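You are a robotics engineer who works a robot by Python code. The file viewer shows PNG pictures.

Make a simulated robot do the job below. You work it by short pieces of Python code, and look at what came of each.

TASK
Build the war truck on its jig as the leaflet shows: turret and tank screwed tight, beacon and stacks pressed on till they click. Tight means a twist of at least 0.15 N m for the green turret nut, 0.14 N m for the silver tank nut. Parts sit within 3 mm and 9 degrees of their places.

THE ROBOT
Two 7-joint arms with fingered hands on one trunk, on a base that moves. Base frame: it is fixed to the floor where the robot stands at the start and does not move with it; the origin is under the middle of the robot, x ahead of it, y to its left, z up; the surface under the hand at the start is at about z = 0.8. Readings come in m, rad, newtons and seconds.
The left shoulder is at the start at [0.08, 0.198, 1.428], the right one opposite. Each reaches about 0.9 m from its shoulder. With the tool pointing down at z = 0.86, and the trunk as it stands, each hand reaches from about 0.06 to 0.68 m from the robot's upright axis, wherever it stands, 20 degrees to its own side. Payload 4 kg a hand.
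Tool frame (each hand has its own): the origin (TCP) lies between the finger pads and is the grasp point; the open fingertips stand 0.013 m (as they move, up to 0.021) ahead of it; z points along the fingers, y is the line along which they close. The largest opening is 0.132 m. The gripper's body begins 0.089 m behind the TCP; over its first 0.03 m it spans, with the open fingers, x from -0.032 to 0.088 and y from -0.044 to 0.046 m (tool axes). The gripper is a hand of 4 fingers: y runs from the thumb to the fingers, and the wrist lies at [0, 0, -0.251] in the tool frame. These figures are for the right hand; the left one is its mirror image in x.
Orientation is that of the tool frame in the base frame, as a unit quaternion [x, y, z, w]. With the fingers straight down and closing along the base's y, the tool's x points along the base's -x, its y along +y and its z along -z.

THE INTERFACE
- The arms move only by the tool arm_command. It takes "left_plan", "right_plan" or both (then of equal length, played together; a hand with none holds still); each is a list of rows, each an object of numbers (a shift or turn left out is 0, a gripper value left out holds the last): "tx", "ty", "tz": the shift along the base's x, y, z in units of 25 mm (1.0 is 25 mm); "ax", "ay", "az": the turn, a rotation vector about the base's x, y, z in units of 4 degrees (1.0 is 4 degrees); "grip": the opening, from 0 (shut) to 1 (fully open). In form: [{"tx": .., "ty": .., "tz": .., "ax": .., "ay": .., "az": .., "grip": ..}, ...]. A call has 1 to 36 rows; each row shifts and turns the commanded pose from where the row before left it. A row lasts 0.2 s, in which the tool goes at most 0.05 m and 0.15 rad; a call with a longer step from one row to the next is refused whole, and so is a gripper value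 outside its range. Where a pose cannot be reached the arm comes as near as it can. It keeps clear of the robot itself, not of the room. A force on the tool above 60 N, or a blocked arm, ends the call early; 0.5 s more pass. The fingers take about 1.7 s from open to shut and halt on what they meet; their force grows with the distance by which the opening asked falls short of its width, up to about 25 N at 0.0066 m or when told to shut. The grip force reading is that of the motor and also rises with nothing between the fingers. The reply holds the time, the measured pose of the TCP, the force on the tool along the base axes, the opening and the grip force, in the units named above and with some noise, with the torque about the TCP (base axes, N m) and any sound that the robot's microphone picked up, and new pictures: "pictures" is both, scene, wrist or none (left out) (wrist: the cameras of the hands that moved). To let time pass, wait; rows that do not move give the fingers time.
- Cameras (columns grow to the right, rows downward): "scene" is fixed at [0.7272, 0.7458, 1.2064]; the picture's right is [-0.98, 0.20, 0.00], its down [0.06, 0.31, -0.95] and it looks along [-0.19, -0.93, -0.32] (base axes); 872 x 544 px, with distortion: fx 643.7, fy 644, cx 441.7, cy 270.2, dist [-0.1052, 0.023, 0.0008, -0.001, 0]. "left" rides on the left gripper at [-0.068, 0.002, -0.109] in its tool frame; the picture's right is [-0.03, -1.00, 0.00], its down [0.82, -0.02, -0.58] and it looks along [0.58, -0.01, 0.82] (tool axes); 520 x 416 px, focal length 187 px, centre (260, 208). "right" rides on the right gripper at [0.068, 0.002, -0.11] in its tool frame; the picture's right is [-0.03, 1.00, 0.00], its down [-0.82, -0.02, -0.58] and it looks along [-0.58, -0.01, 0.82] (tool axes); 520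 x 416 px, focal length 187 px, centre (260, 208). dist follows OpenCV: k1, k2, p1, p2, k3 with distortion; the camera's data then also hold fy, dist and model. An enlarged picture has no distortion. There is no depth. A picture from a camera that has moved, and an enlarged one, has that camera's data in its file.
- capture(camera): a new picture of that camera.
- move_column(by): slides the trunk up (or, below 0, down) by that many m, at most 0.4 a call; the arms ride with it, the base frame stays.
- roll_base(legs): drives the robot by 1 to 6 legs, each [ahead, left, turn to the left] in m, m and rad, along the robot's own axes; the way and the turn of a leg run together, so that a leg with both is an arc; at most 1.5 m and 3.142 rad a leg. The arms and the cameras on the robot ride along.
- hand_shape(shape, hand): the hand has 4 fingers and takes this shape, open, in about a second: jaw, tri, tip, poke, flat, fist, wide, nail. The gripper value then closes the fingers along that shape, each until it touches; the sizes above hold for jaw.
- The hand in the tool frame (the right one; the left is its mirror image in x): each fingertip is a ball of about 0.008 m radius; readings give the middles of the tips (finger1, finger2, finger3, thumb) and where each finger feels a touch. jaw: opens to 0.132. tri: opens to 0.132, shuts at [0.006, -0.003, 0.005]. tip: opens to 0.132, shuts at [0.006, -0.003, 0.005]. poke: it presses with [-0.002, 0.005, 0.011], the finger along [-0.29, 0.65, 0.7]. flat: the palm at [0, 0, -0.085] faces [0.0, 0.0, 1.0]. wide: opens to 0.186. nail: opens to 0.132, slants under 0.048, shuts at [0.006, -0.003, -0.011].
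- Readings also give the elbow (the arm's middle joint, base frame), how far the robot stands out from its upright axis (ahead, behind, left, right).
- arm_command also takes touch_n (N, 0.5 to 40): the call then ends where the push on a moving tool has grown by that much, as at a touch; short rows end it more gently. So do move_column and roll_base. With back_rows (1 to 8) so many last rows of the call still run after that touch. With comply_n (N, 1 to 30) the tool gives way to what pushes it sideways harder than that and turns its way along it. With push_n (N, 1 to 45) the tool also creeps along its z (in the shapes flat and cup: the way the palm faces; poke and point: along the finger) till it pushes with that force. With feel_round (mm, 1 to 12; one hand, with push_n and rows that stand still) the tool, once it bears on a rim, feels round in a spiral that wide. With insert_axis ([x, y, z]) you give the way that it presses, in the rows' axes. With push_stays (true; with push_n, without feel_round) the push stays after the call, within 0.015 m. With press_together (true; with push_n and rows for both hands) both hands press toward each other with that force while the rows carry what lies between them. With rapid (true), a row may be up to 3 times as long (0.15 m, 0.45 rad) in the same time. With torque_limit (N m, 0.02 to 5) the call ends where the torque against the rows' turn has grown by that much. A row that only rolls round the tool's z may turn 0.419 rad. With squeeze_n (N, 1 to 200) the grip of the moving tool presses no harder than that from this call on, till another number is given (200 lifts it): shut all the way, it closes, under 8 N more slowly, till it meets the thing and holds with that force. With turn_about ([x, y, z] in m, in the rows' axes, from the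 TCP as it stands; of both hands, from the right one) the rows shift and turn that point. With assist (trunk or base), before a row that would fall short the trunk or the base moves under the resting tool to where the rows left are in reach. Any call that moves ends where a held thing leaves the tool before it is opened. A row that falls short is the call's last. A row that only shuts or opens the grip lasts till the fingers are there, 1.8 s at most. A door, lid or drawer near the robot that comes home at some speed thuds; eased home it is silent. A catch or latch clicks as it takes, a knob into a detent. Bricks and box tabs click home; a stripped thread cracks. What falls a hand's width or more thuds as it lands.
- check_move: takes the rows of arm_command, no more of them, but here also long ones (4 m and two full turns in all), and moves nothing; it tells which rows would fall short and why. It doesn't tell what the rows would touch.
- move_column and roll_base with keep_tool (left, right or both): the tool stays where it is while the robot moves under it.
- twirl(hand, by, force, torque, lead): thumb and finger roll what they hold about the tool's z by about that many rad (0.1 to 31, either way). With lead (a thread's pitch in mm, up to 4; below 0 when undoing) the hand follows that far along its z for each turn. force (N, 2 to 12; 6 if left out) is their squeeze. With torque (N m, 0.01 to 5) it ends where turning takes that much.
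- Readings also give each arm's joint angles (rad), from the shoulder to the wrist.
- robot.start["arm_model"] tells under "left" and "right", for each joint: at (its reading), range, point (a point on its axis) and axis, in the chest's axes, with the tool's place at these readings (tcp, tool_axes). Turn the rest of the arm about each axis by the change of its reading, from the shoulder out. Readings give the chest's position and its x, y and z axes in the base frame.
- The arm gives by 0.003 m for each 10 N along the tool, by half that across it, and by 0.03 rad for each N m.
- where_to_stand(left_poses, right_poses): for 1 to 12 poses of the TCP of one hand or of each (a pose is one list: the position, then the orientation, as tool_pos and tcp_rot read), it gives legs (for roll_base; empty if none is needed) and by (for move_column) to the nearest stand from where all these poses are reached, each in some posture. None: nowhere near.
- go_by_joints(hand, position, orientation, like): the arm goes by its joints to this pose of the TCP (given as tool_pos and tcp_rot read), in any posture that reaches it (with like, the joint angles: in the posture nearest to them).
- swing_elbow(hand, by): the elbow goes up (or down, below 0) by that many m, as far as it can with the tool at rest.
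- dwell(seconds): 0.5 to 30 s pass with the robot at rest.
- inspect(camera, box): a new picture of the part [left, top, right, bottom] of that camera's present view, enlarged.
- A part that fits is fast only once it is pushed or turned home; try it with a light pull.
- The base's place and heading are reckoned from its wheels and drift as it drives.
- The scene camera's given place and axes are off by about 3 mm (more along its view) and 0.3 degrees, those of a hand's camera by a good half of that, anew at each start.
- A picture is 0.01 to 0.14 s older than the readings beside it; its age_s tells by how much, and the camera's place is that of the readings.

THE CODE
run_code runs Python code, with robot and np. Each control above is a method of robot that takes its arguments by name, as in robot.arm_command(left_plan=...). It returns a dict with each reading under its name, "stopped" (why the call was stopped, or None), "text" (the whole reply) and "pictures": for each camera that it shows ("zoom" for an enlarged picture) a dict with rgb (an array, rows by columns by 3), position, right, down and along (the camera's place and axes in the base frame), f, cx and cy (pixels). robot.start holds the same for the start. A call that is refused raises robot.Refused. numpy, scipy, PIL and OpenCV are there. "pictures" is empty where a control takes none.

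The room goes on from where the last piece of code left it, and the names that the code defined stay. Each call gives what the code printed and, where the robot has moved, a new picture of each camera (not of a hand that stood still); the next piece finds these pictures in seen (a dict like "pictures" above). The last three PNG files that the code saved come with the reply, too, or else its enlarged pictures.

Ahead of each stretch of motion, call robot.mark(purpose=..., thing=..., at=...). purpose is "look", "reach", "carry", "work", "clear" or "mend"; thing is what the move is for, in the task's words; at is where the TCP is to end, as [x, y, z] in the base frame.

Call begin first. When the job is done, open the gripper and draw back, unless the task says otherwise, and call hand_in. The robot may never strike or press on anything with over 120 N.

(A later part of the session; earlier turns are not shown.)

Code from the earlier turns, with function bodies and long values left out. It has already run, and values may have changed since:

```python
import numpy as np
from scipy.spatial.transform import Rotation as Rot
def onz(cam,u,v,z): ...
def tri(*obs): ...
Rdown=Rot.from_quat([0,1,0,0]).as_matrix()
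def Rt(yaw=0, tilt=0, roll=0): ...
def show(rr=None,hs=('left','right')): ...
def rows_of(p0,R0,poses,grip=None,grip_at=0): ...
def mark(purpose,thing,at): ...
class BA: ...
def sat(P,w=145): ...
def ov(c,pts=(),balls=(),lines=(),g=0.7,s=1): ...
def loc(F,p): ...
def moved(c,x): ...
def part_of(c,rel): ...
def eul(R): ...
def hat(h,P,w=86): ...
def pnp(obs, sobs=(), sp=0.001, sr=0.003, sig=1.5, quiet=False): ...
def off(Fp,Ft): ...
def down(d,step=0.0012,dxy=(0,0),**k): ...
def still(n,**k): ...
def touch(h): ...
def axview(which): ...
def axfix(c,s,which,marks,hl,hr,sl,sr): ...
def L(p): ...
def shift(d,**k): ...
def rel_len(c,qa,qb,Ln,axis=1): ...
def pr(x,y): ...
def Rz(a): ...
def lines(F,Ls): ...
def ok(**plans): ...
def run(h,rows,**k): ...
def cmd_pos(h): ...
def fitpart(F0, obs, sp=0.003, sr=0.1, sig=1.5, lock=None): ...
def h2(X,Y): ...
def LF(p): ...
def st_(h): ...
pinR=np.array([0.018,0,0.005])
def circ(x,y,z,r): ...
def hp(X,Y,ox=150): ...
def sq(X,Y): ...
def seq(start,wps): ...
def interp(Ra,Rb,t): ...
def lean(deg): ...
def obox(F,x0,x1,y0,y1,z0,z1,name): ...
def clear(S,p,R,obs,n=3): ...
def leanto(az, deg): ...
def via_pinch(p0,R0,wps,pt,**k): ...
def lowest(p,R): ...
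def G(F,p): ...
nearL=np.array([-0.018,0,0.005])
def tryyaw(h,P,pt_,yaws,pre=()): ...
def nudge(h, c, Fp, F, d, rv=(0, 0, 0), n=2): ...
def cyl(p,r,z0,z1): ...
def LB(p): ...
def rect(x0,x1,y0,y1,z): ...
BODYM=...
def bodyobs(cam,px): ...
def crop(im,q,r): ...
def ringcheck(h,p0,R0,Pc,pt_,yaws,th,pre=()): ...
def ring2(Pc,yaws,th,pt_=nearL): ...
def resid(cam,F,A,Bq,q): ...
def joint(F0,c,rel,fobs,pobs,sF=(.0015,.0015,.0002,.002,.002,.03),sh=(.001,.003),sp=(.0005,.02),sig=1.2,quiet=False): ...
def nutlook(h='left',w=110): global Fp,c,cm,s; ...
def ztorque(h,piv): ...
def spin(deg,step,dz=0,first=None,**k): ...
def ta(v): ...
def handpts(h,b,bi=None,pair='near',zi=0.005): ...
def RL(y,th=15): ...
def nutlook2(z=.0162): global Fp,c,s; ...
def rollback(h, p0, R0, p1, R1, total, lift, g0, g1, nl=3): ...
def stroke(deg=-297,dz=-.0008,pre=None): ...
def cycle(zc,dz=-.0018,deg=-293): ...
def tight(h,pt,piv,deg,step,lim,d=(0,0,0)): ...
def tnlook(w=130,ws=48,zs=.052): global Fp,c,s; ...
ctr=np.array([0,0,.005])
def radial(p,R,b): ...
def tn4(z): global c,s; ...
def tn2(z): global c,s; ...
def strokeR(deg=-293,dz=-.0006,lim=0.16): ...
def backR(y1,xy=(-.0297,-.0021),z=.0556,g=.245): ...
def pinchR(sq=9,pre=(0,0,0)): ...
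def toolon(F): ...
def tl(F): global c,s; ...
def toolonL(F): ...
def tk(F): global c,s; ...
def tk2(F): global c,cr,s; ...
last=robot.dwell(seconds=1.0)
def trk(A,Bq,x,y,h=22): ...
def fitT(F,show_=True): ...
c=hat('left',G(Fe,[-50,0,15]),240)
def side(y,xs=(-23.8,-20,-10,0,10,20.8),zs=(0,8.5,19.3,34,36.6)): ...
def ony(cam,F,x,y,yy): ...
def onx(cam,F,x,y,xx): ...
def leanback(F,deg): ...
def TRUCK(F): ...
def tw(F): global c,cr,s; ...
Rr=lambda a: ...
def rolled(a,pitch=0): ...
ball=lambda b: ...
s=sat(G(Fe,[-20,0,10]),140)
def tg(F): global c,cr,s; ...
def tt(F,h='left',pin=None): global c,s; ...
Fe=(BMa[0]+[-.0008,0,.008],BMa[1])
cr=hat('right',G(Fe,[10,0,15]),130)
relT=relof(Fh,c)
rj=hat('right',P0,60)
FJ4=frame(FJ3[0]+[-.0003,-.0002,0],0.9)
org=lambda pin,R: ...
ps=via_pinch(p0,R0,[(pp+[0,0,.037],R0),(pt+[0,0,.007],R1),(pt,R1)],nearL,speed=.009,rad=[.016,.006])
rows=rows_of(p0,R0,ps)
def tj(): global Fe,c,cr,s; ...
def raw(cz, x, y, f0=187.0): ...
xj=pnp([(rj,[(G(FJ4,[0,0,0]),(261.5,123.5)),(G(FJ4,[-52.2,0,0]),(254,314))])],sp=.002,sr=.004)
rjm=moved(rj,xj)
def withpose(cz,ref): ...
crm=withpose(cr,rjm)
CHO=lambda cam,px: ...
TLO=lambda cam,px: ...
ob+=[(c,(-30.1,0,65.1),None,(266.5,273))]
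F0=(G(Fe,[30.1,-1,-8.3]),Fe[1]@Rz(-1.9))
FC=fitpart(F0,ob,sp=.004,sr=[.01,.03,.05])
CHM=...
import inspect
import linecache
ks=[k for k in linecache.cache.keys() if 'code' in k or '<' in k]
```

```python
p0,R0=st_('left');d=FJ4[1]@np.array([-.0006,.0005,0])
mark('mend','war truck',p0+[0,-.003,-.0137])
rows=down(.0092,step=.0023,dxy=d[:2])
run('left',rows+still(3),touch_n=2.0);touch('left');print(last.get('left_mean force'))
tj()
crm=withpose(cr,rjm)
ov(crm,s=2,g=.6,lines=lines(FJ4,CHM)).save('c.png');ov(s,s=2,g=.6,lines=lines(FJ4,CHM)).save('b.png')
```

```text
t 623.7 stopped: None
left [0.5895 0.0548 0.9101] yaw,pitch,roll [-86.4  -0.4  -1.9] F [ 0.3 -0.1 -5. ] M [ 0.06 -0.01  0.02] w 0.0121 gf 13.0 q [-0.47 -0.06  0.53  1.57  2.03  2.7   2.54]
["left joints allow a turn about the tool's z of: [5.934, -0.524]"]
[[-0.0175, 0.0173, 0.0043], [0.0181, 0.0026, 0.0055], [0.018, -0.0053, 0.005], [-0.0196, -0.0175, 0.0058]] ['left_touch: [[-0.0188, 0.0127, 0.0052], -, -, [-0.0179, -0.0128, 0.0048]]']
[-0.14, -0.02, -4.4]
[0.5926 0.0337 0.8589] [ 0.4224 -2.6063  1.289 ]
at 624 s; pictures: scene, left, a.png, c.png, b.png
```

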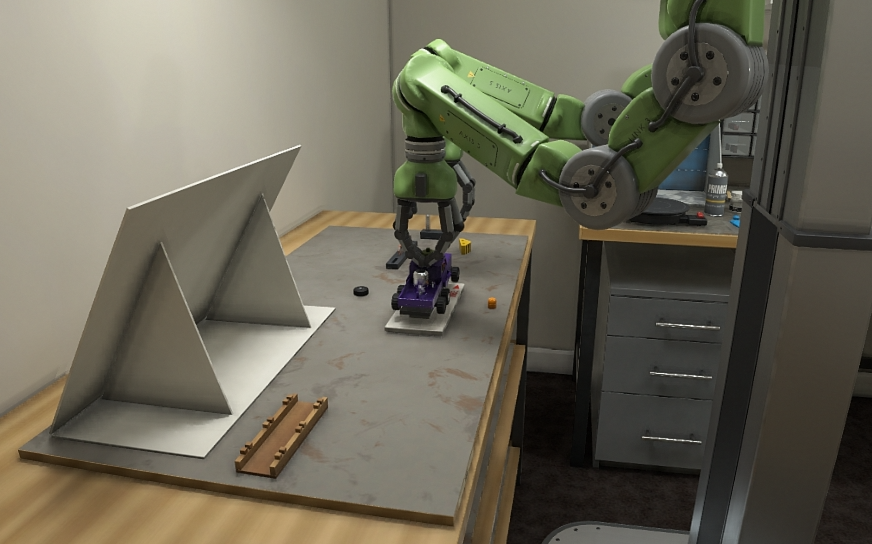

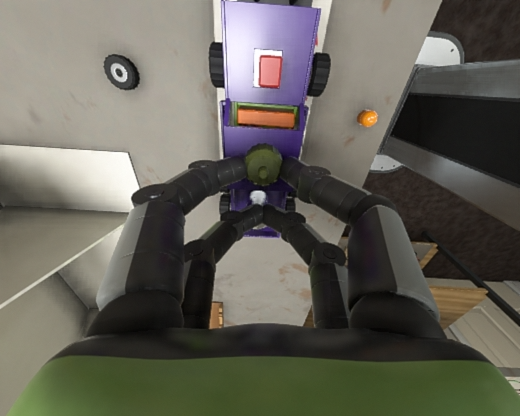

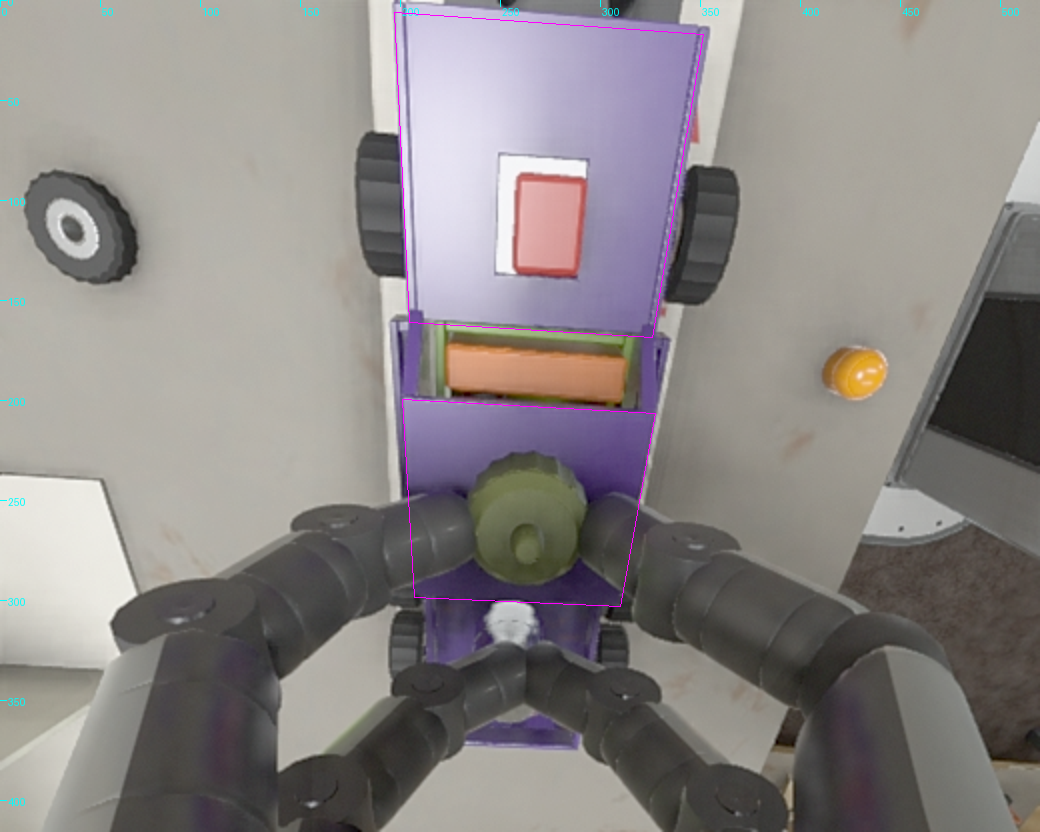

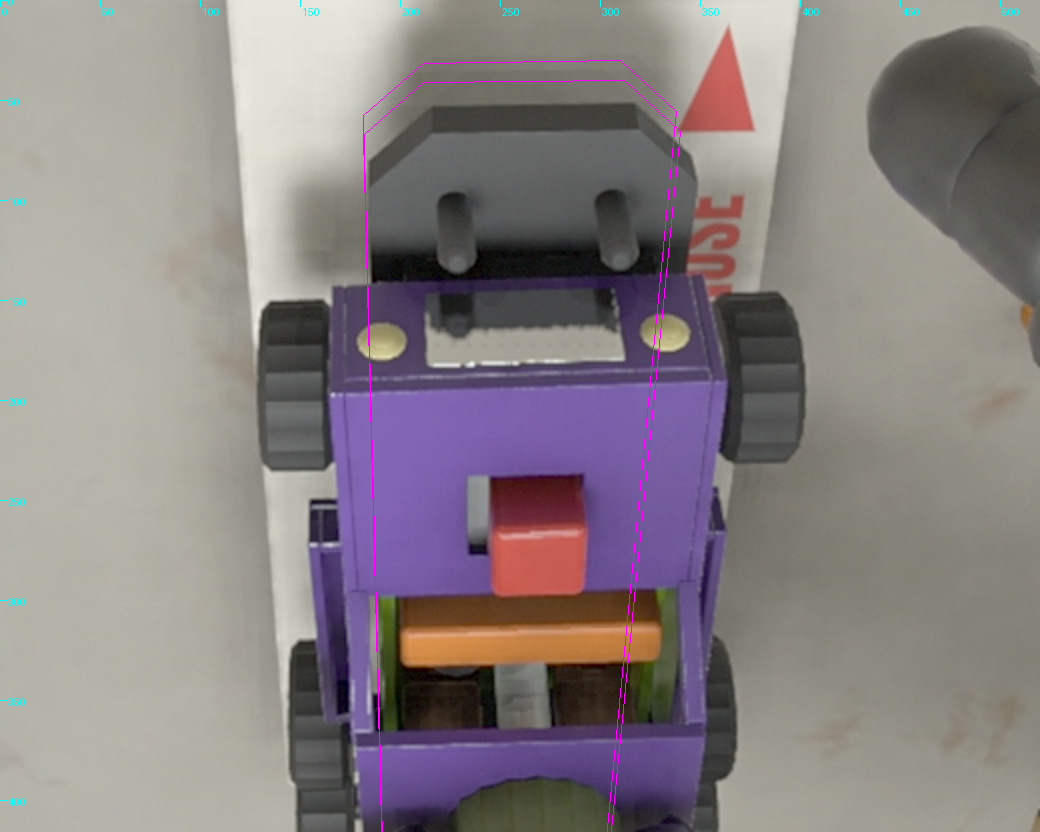

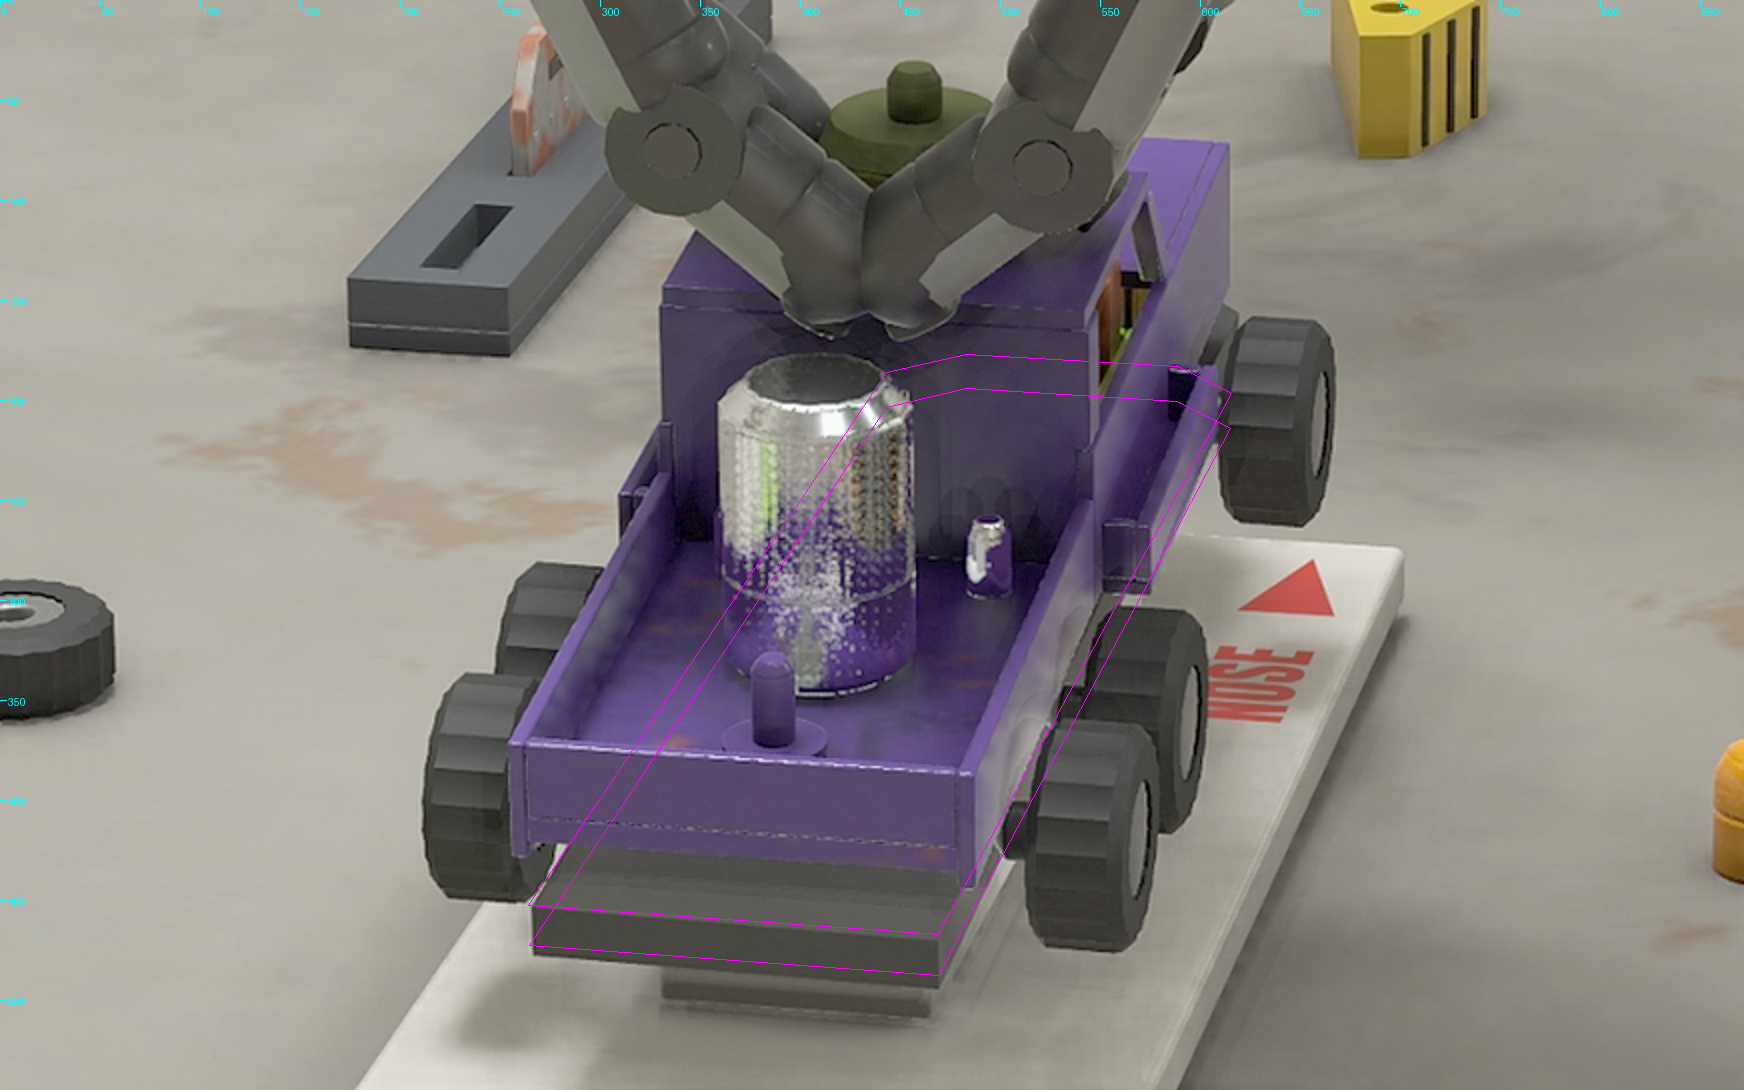

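```python
ob=CHO(crm,[(228.5,130),(310.5,128),(217,66.5),(319,65),(216,53.5),(317.5,51.5),(185,92),(348,90)])+TLO(s,[(266,454),(469.5,468),(266.5,477),(469.5,493)])
ob+=[(c,(-30.1,0,65.1),None,(263,273))]
F0=(G(Fe,[30.1,-1,-8.3]),Fe[1]@Rz(-1.9))
FC=fitpart(F0,ob,sp=.004,sr=[.01,.03,.05]);off(FC,FJ4)
def holes(): print('holes vs pins',(loc(FJ4,G(FC,[0,0,-4.8]))*1000).round(1),(loc(FJ4,G(FC,[-52.6,0,-4.8]))*1000).round(1),'tail',(loc(FJ4,G(FC,[-99,0,-4.8]))*1000).round(1),'peg',(loc(FJ4,G(FC,[-30.1,0,55]))*1000).round(1))
holes()
p0,R0=st_('left');print(loc(FJ4,p0+R0@nearL)*1000,loc(FJ4,c['tp']+c['tR']@nearL)*1000)
ov(crm,s=2,g=.6,lines=lines(FC,CHM)).save('a.png')
```

```text
fit res [ 0.7 -0.9 -0.4 -0.3 -0.5 -0.6  0.6 -0.9 -0.1  1.2 -0.   1.4 -0.  -0.2  0.4 -1.1 -0.8  0.6  0.9  3.8 -0.7 -2.6  1.1 -1.3 -2.   3.3]
part vs place: mm [-0.97 -0.84  6.36] deg [ 0.62 -3.04 -0.16]
holes vs pins [-0.7 -0.8  1.6] [-53.2  -0.6  -1.2] tail [-99.6  -0.5  -3.7] peg [-34.   -1.3  59.7]
[-33.1243  -1.2128  60.0554] [-34.0531  -2.2315  59.838 ]
at 624 s; pictures: scene, a.png
```

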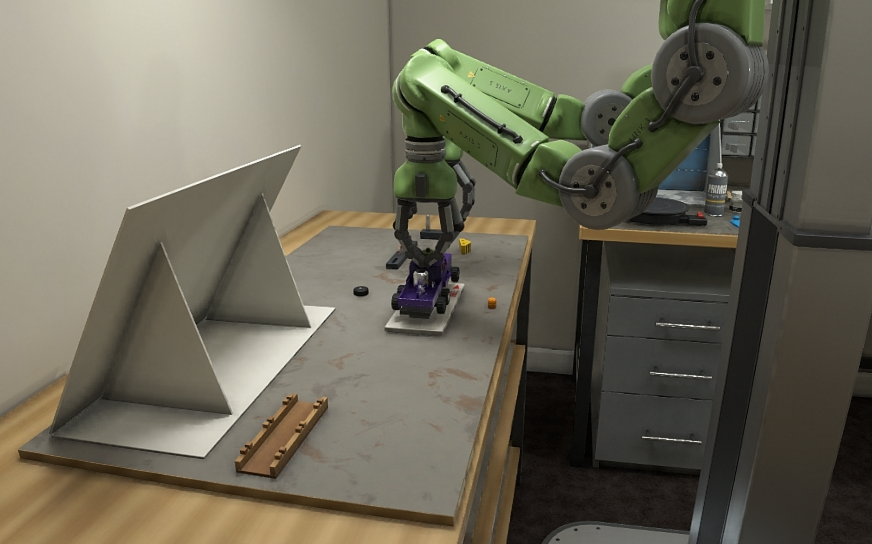

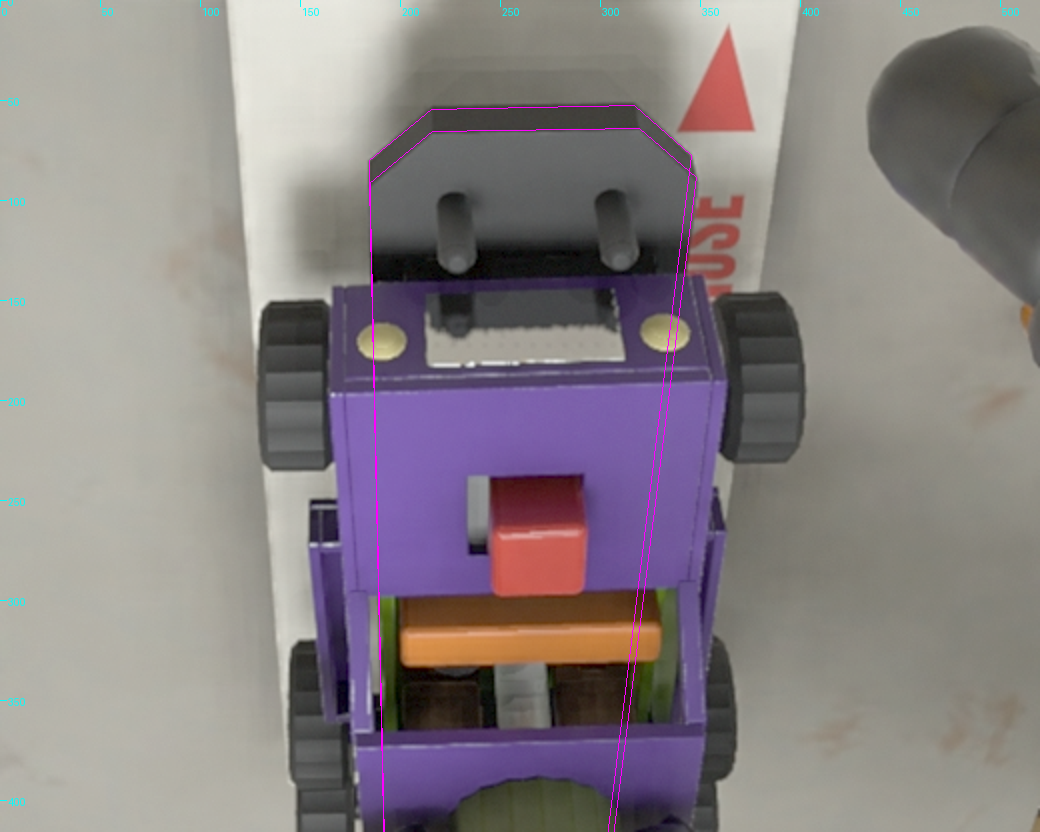

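```python
p0,R0=st_('left');pp=p0+R0@nearL
R1=Rt(-86.4) if False else None
e=Rot.from_matrix(R0@Rdown.T).as_euler('zyx',degrees=True);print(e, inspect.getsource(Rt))
R1=Rt(e[0])
ps=via_pinch(p0,R0,[(pp+FJ4[1]@[.0009,.0007,-.001],R0),(pp+FJ4[1]@[.0038,.0011,-.0048],R1)],nearL,n=5,ease=False,rad=.0002)
rows=rows_of(p0,R0,ps)
for p,R in ps: print(loc(FJ4,p+R@nearL)*1000,eul(R) if False else '')
run('left',rows+still(3),touch_n=5.0);touch('left');print(last.get('left_mean force'))
tj()
crm=withpose(cr,rjm)
ov(crm,s=2,g=.6,lines=lines(FJ4,CHM)).save('c.png');ov(s,s=2,g=.6,lines=lines(FJ4,CHM)).save('b.png')
```

```text
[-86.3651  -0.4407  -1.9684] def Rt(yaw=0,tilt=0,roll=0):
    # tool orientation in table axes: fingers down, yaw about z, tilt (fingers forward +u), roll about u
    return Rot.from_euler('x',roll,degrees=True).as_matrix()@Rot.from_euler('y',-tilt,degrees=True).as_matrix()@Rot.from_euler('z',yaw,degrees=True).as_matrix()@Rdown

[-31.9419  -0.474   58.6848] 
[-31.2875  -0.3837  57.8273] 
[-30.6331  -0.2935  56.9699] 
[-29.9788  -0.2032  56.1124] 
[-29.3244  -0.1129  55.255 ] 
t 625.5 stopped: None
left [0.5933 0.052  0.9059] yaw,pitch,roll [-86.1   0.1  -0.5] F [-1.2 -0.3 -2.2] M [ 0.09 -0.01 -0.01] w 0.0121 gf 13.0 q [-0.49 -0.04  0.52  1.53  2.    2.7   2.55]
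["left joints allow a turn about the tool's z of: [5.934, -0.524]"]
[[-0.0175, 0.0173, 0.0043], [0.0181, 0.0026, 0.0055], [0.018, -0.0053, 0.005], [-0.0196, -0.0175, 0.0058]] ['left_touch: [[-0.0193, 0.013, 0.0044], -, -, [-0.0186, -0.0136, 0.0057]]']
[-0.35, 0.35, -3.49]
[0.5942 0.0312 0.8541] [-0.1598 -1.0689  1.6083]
at 626 s; pictures: scene, left, a.png, c.png, b.png
```

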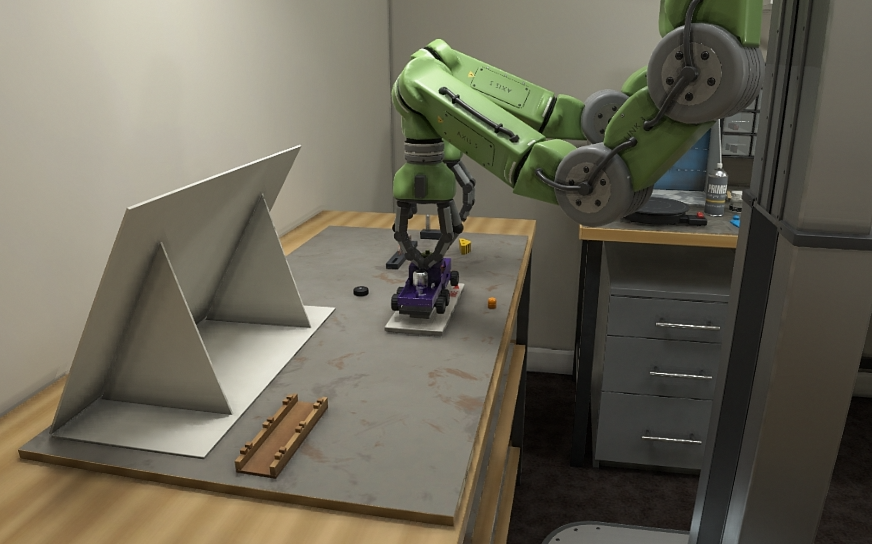

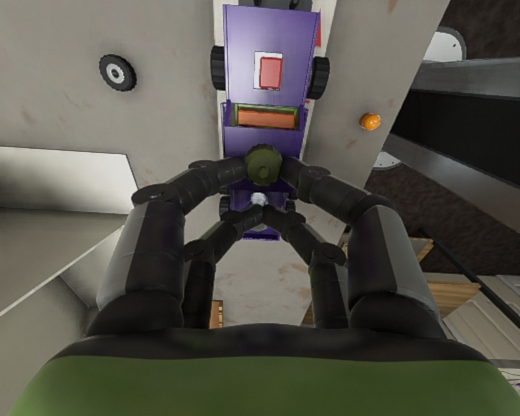

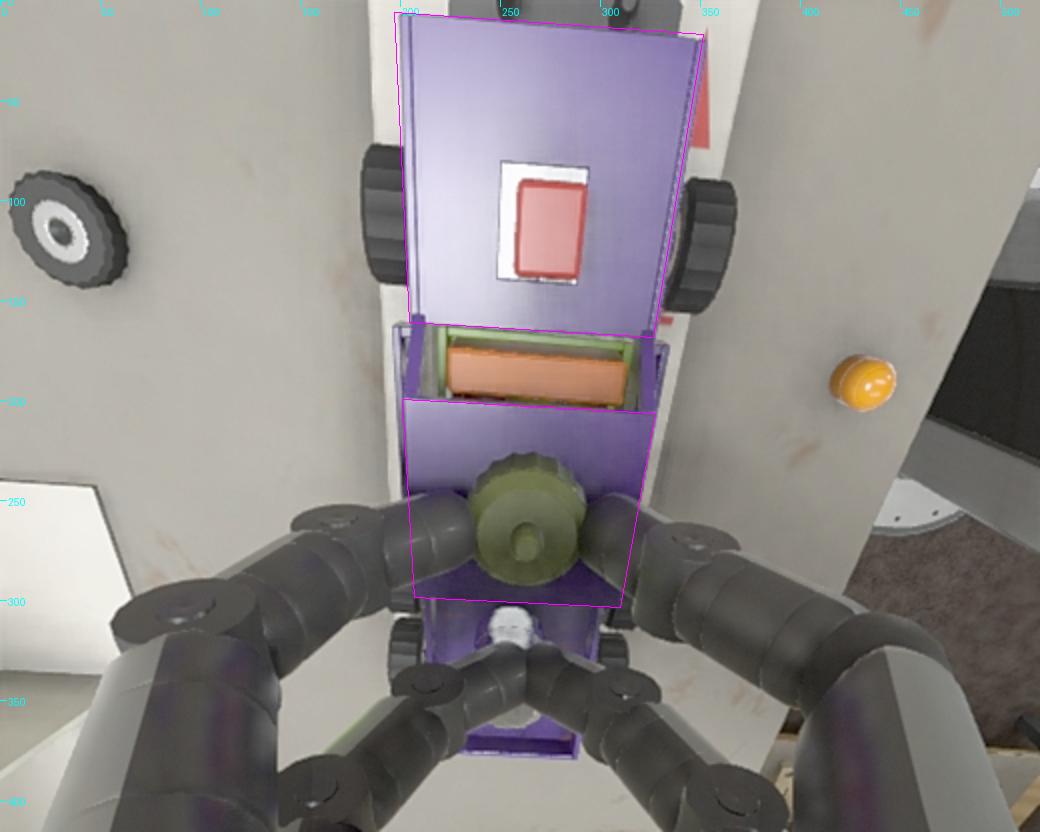

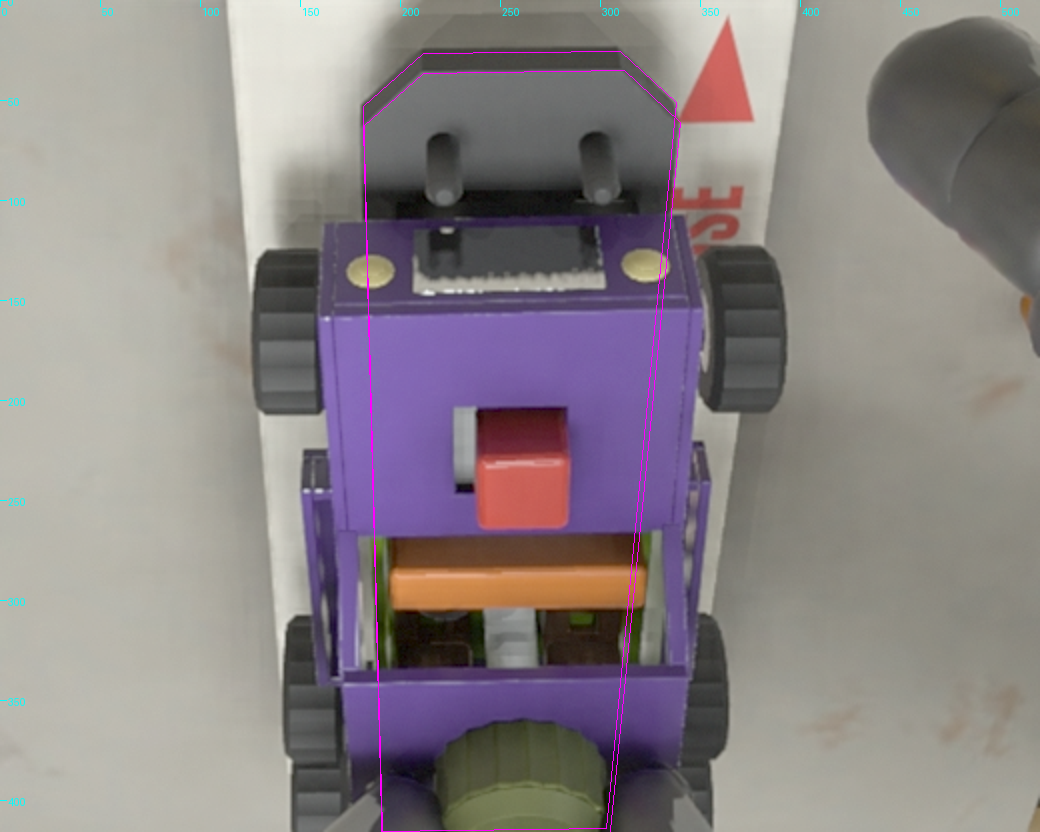

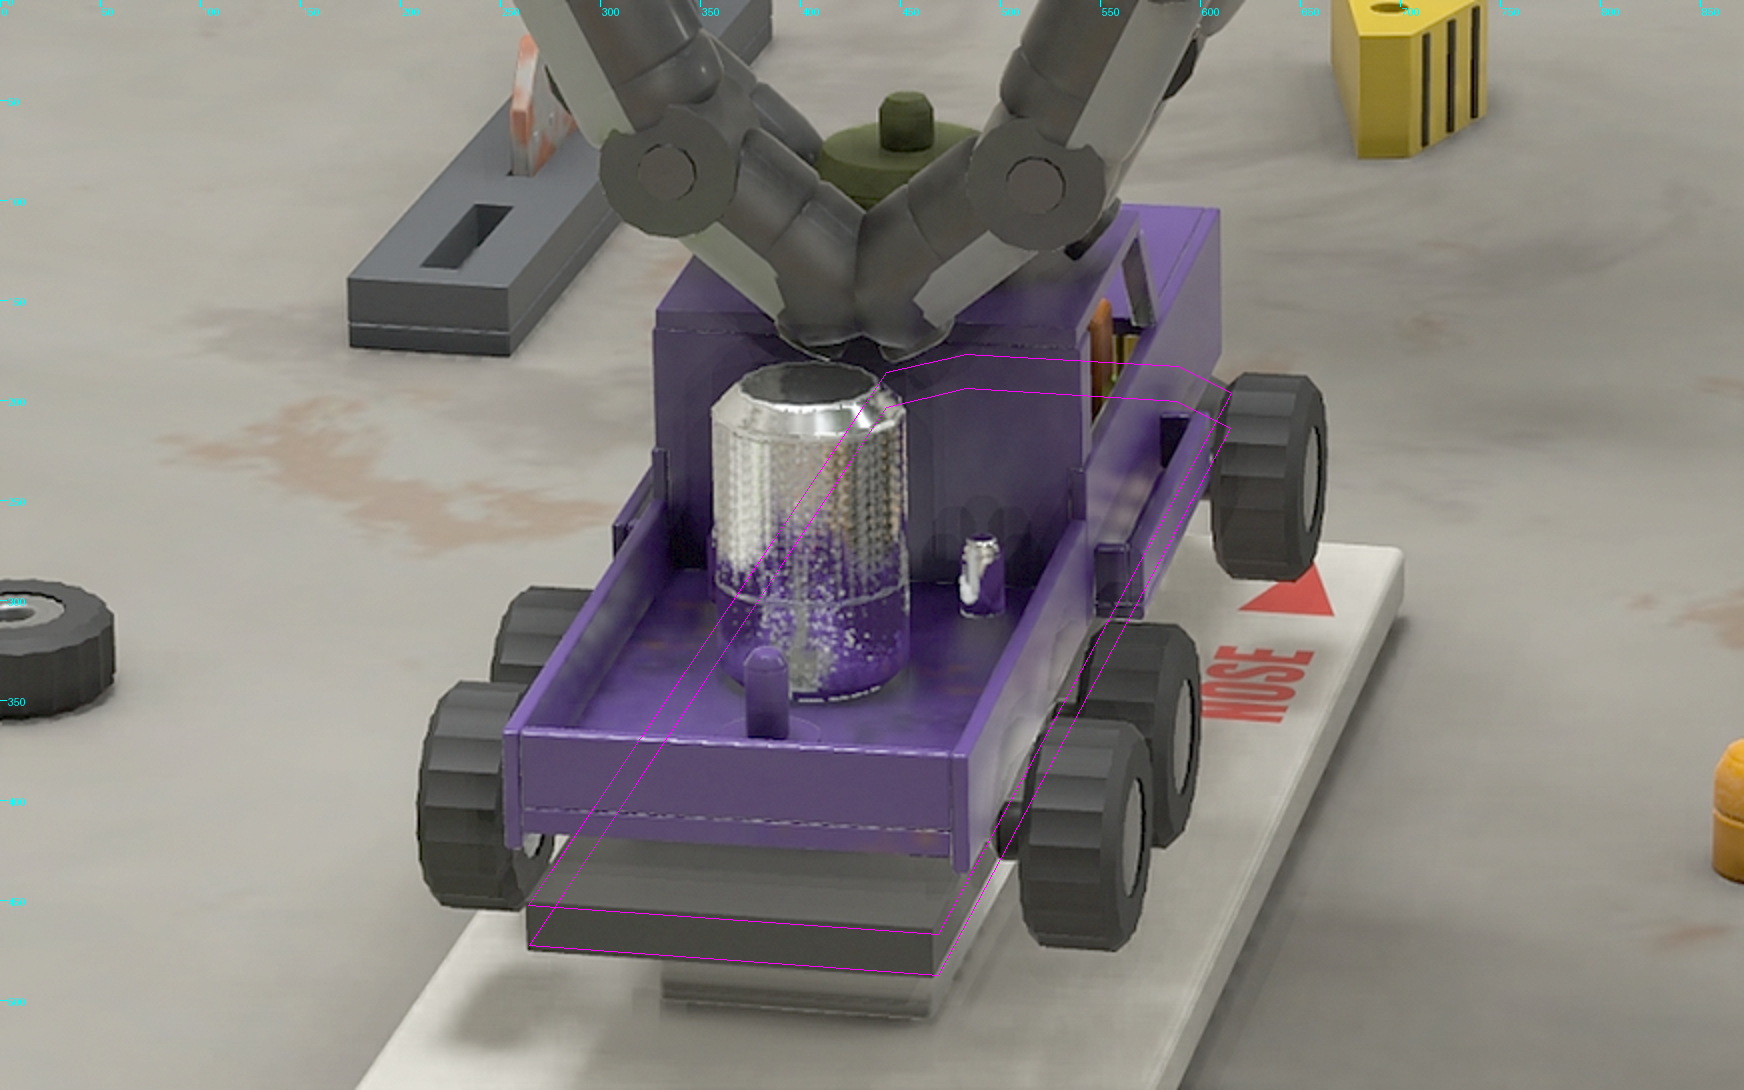

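```python
for a,b in [((238.5,228),(292.5,90.5)),((284,227),(258.5,89.5))]:
    pass
for a,b in [((238.5,229),(259,90)),((284,228),(293,92)),((239,263),(257,137)),((283.5,262),(289,139))]:
    r=tri([(crm,*a),(c,*b)]) if False else None
```

```text
at 626 s; pictures: none, as the robot has not moved
```

```python
for a,b in [((238.5,229),(259,90)),((284,228),(293,92)),((239,263),(257,137)),((283.5,262),(289,139))]:
    p,e=tri((crm,*a),(c,*b));print((loc(FJ4,p)*1000).round(1),e)
BS4=(G(FJ4,[-30.1,0,8.3]),FJ4[1]@Rz(1.9));POST4=G(FJ4,[-30.1,0,55])
pL,RLc=st_('left')
def hh(S1,p1,R1,S2,p2,R2):
    A=np.array([p1+R1@q for q,r in S1]);ra=np.array([r for q,r in S1]);Bq=np.array([p2+R2@q for q,r in S2]);rb=np.array([r for q,r in S2])
    D=np.linalg.norm(A[:,None]-Bq[None],axis=2)-ra[:,None]-rb[None];i,j=np.unravel_index(D.argmin(),D.shape);return round(D.min()*1000,1),(S1[i][0]*1000).round().tolist(),(S2[j][0]*1000).round().tolist()
camb=lambda h:[(np.array([x*(1 if h=='right' else -1),y,z]),.012) for x in(.068,.085) for y in(-.015,.015) for z in(-.11,-.13)]
SL=handpts('left',.0173,.004)+camb('left');SR=handpts('right',.008)+camb('right')
for yaw in(0,180):
  for lean in(30,38,45):
    Rr=Rot.from_rotvec(FJ4[1][:,1]*np.radians(lean)).as_matrix()@Rt(yaw+0.9)
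    for pt in(pinR,pinR*[-1,1,1]):
        p=G(FJ4,[24,0,38+12])-Rr@pt
        res=[hh(SL,POST4+Rz(-a)@(pL-POST4),Rz(-a)@RLc,SR,p,Rr)[0] for a in(0,30,60,90)]
        print(yaw,lean,pt[0],(FJ4[1].T@Rr[:,2]).round(2),res,clear(SR,p,Rr,TRUCK(BS4),2))
```

```text
[26.7  6.9 34.5] [0.0006, 0.0006]
[27.1 -5.4 34.7] [0.0004, 0.0004]
[12.7  6.5 34.4] [0.0006, 0.0006]
[13.1 -5.9 34.6] [0.0005, 0.0005]
0 30 0.018 [-0.5   0.   -0.87] [np.float64(-6.0), np.float64(-7.7), np.float64(-8.0), np.float64(-16.8)] [(np.float64(-1.2), 'engine', [15.0, -9.0, 13.0]), (np.float64(8.7), 'sides', [15.0, -14.0, 11.0])]
0 30 -0.018 [-0.5   0.   -0.87] [np.float64(-8.4), np.float64(-7.7), np.float64(-8.4), np.float64(-16.8)] [(np.float64(-1.2), 'engine', [-21.0, -9.0, 13.0]), (np.float64(8.7), 'sides', [-21.0, -14.0, 11.0])]
0 38 0.018 [-0.62 -0.   -0.79] [np.float64(6.1), np.float64(-1.2), np.float64(-6.1), np.float64(-17.6)] [(np.float64(-1.5), 'engine', [15.0, -9.0, 13.0]), (np.float64(7.3), 'sides', [18.0, -22.0, -4.0])]
0 38 -0.018 [-0.62 -0.   -0.79] [np.float64(4.6), np.float64(-3.5), np.float64(2.5), np.float64(-17.6)] [(np.float64(-1.5), 'engine', [-21.0, -9.0, 13.0]), (np.float64(7.3), 'sides', [-18.0, -22.0, -4.0])]
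0 45 0.018 [-0.71  0.   -0.71] [np.float64(16.5), np.float64(7.7), np.float64(-3.0), np.float64(-13.7)] [(np.float64(-1.9), 'engine', [18.0, -8.0, 5.0]), (np.float64(4.0), 'sides', [18.0, -25.0, -6.0])]
0 45 -0.018 [-0.71  0.   -0.71] [np.float64(14.8), np.float64(9.4), np.float64(5.4), np.float64(-13.7)] [(np.float64(-1.9), 'engine', [-18.0, -8.0, 5.0]), (np.float64(4.0), 'sides', [-18.0, -25.0, -6.0])]
180 30 0.018 [-0.5   0.   -0.87] [np.float64(-7.8), np.float64(-7.7), np.float64(-8.4), np.float64(-16.8)] [(np.float64(-1.2), 'engine', [15.0, 9.0, 13.0]), (np.float64(8.7), 'sides', [15.0, 14.0, 11.0])]
180 30 -0.018 [-0.5   0.   -0.87] [np.float64(-7.2), np.float64(-8.0), np.float64(-8.0), np.float64(-16.8)] [(np.float64(-1.2), 'engine', [-21.0, 9.0, 13.0]), (np.float64(8.7), 'sides', [-21.0, 14.0, 11.0])]
180 38 0.018 [-0.62 -0.   -0.79] [np.float64(4.6), np.float64(-2.0), np.float64(2.5), np.float64(-17.6)] [(np.float64(-1.5), 'engine', [15.0, 9.0, 13.0]), (np.float64(7.3), 'sides', [18.0, 22.0, -4.0])]
180 38 -0.018 [-0.62 -0.   -0.79] [np.float64(6.4), np.float64(-3.7), np.float64(-6.1), np.float64(-17.6)] [(np.float64(-1.5), 'engine', [-21.0, 9.0, 13.0]), (np.float64(7.3), 'sides', [-18.0, 22.0, -4.0])]
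180 45 0.018 [-0.71  0.   -0.71] [np.float64(14.8), np.float64(9.4), np.float64(5.4), np.float64(-13.7)] [(np.float64(-1.9), 'engine', [18.0, 8.0, 5.0]), (np.float64(4.0), 'sides', [18.0, 25.0, -6.0])]
180 45 -0.018 [-0.71  0.   -0.71] [np.float64(16.5), np.float64(7.7), np.float64(-3.0), np.float64(-13.7)] [(np.float64(-1.9), 'engine', [-18.0, 8.0, 5.0]), (np.float64(4.0), 'sides', [-18.0, 25.0, -6.0])]
at 626 s; pictures: scene
```

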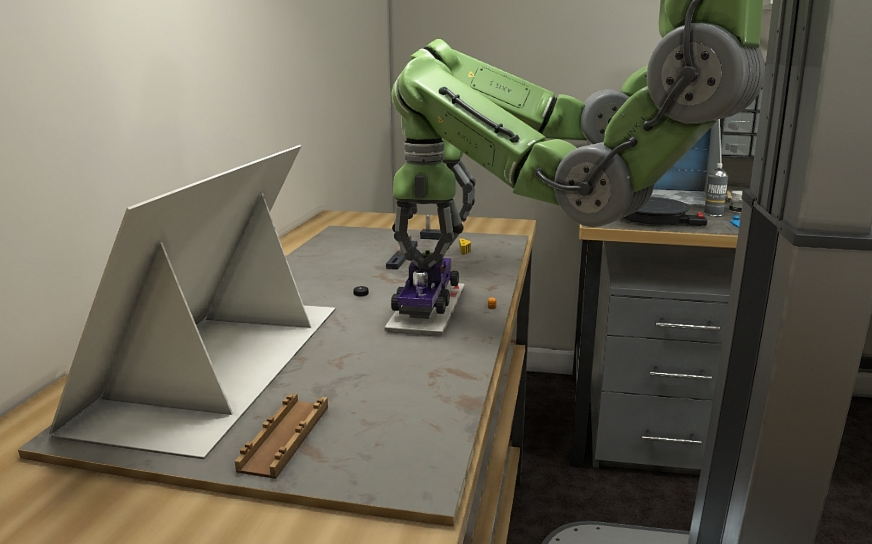

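```python
def wheel(x,y,z,R): return [[((x+R*np.cos(t))/1e3,y/1e3,(z+R*np.sin(t))/1e3) for t in np.linspace(0,6.284,40)]]
W=[]
for y in(-41.5,-30.5,29,40): W+=wheel(19.7,y,4.5,14.5)
ov(crm,s=2,g=.6,lines=lines(FJ4,W)).save('a.png');ov(c,s=2,g=.6,lines=lines(FJ4,W)).save('b.png');ov(s,s=2,g=.6,lines=lines(FJ4,W)).save('c.png')
```

```text
at 626 s; pictures: a.png, b.png, c.png
```

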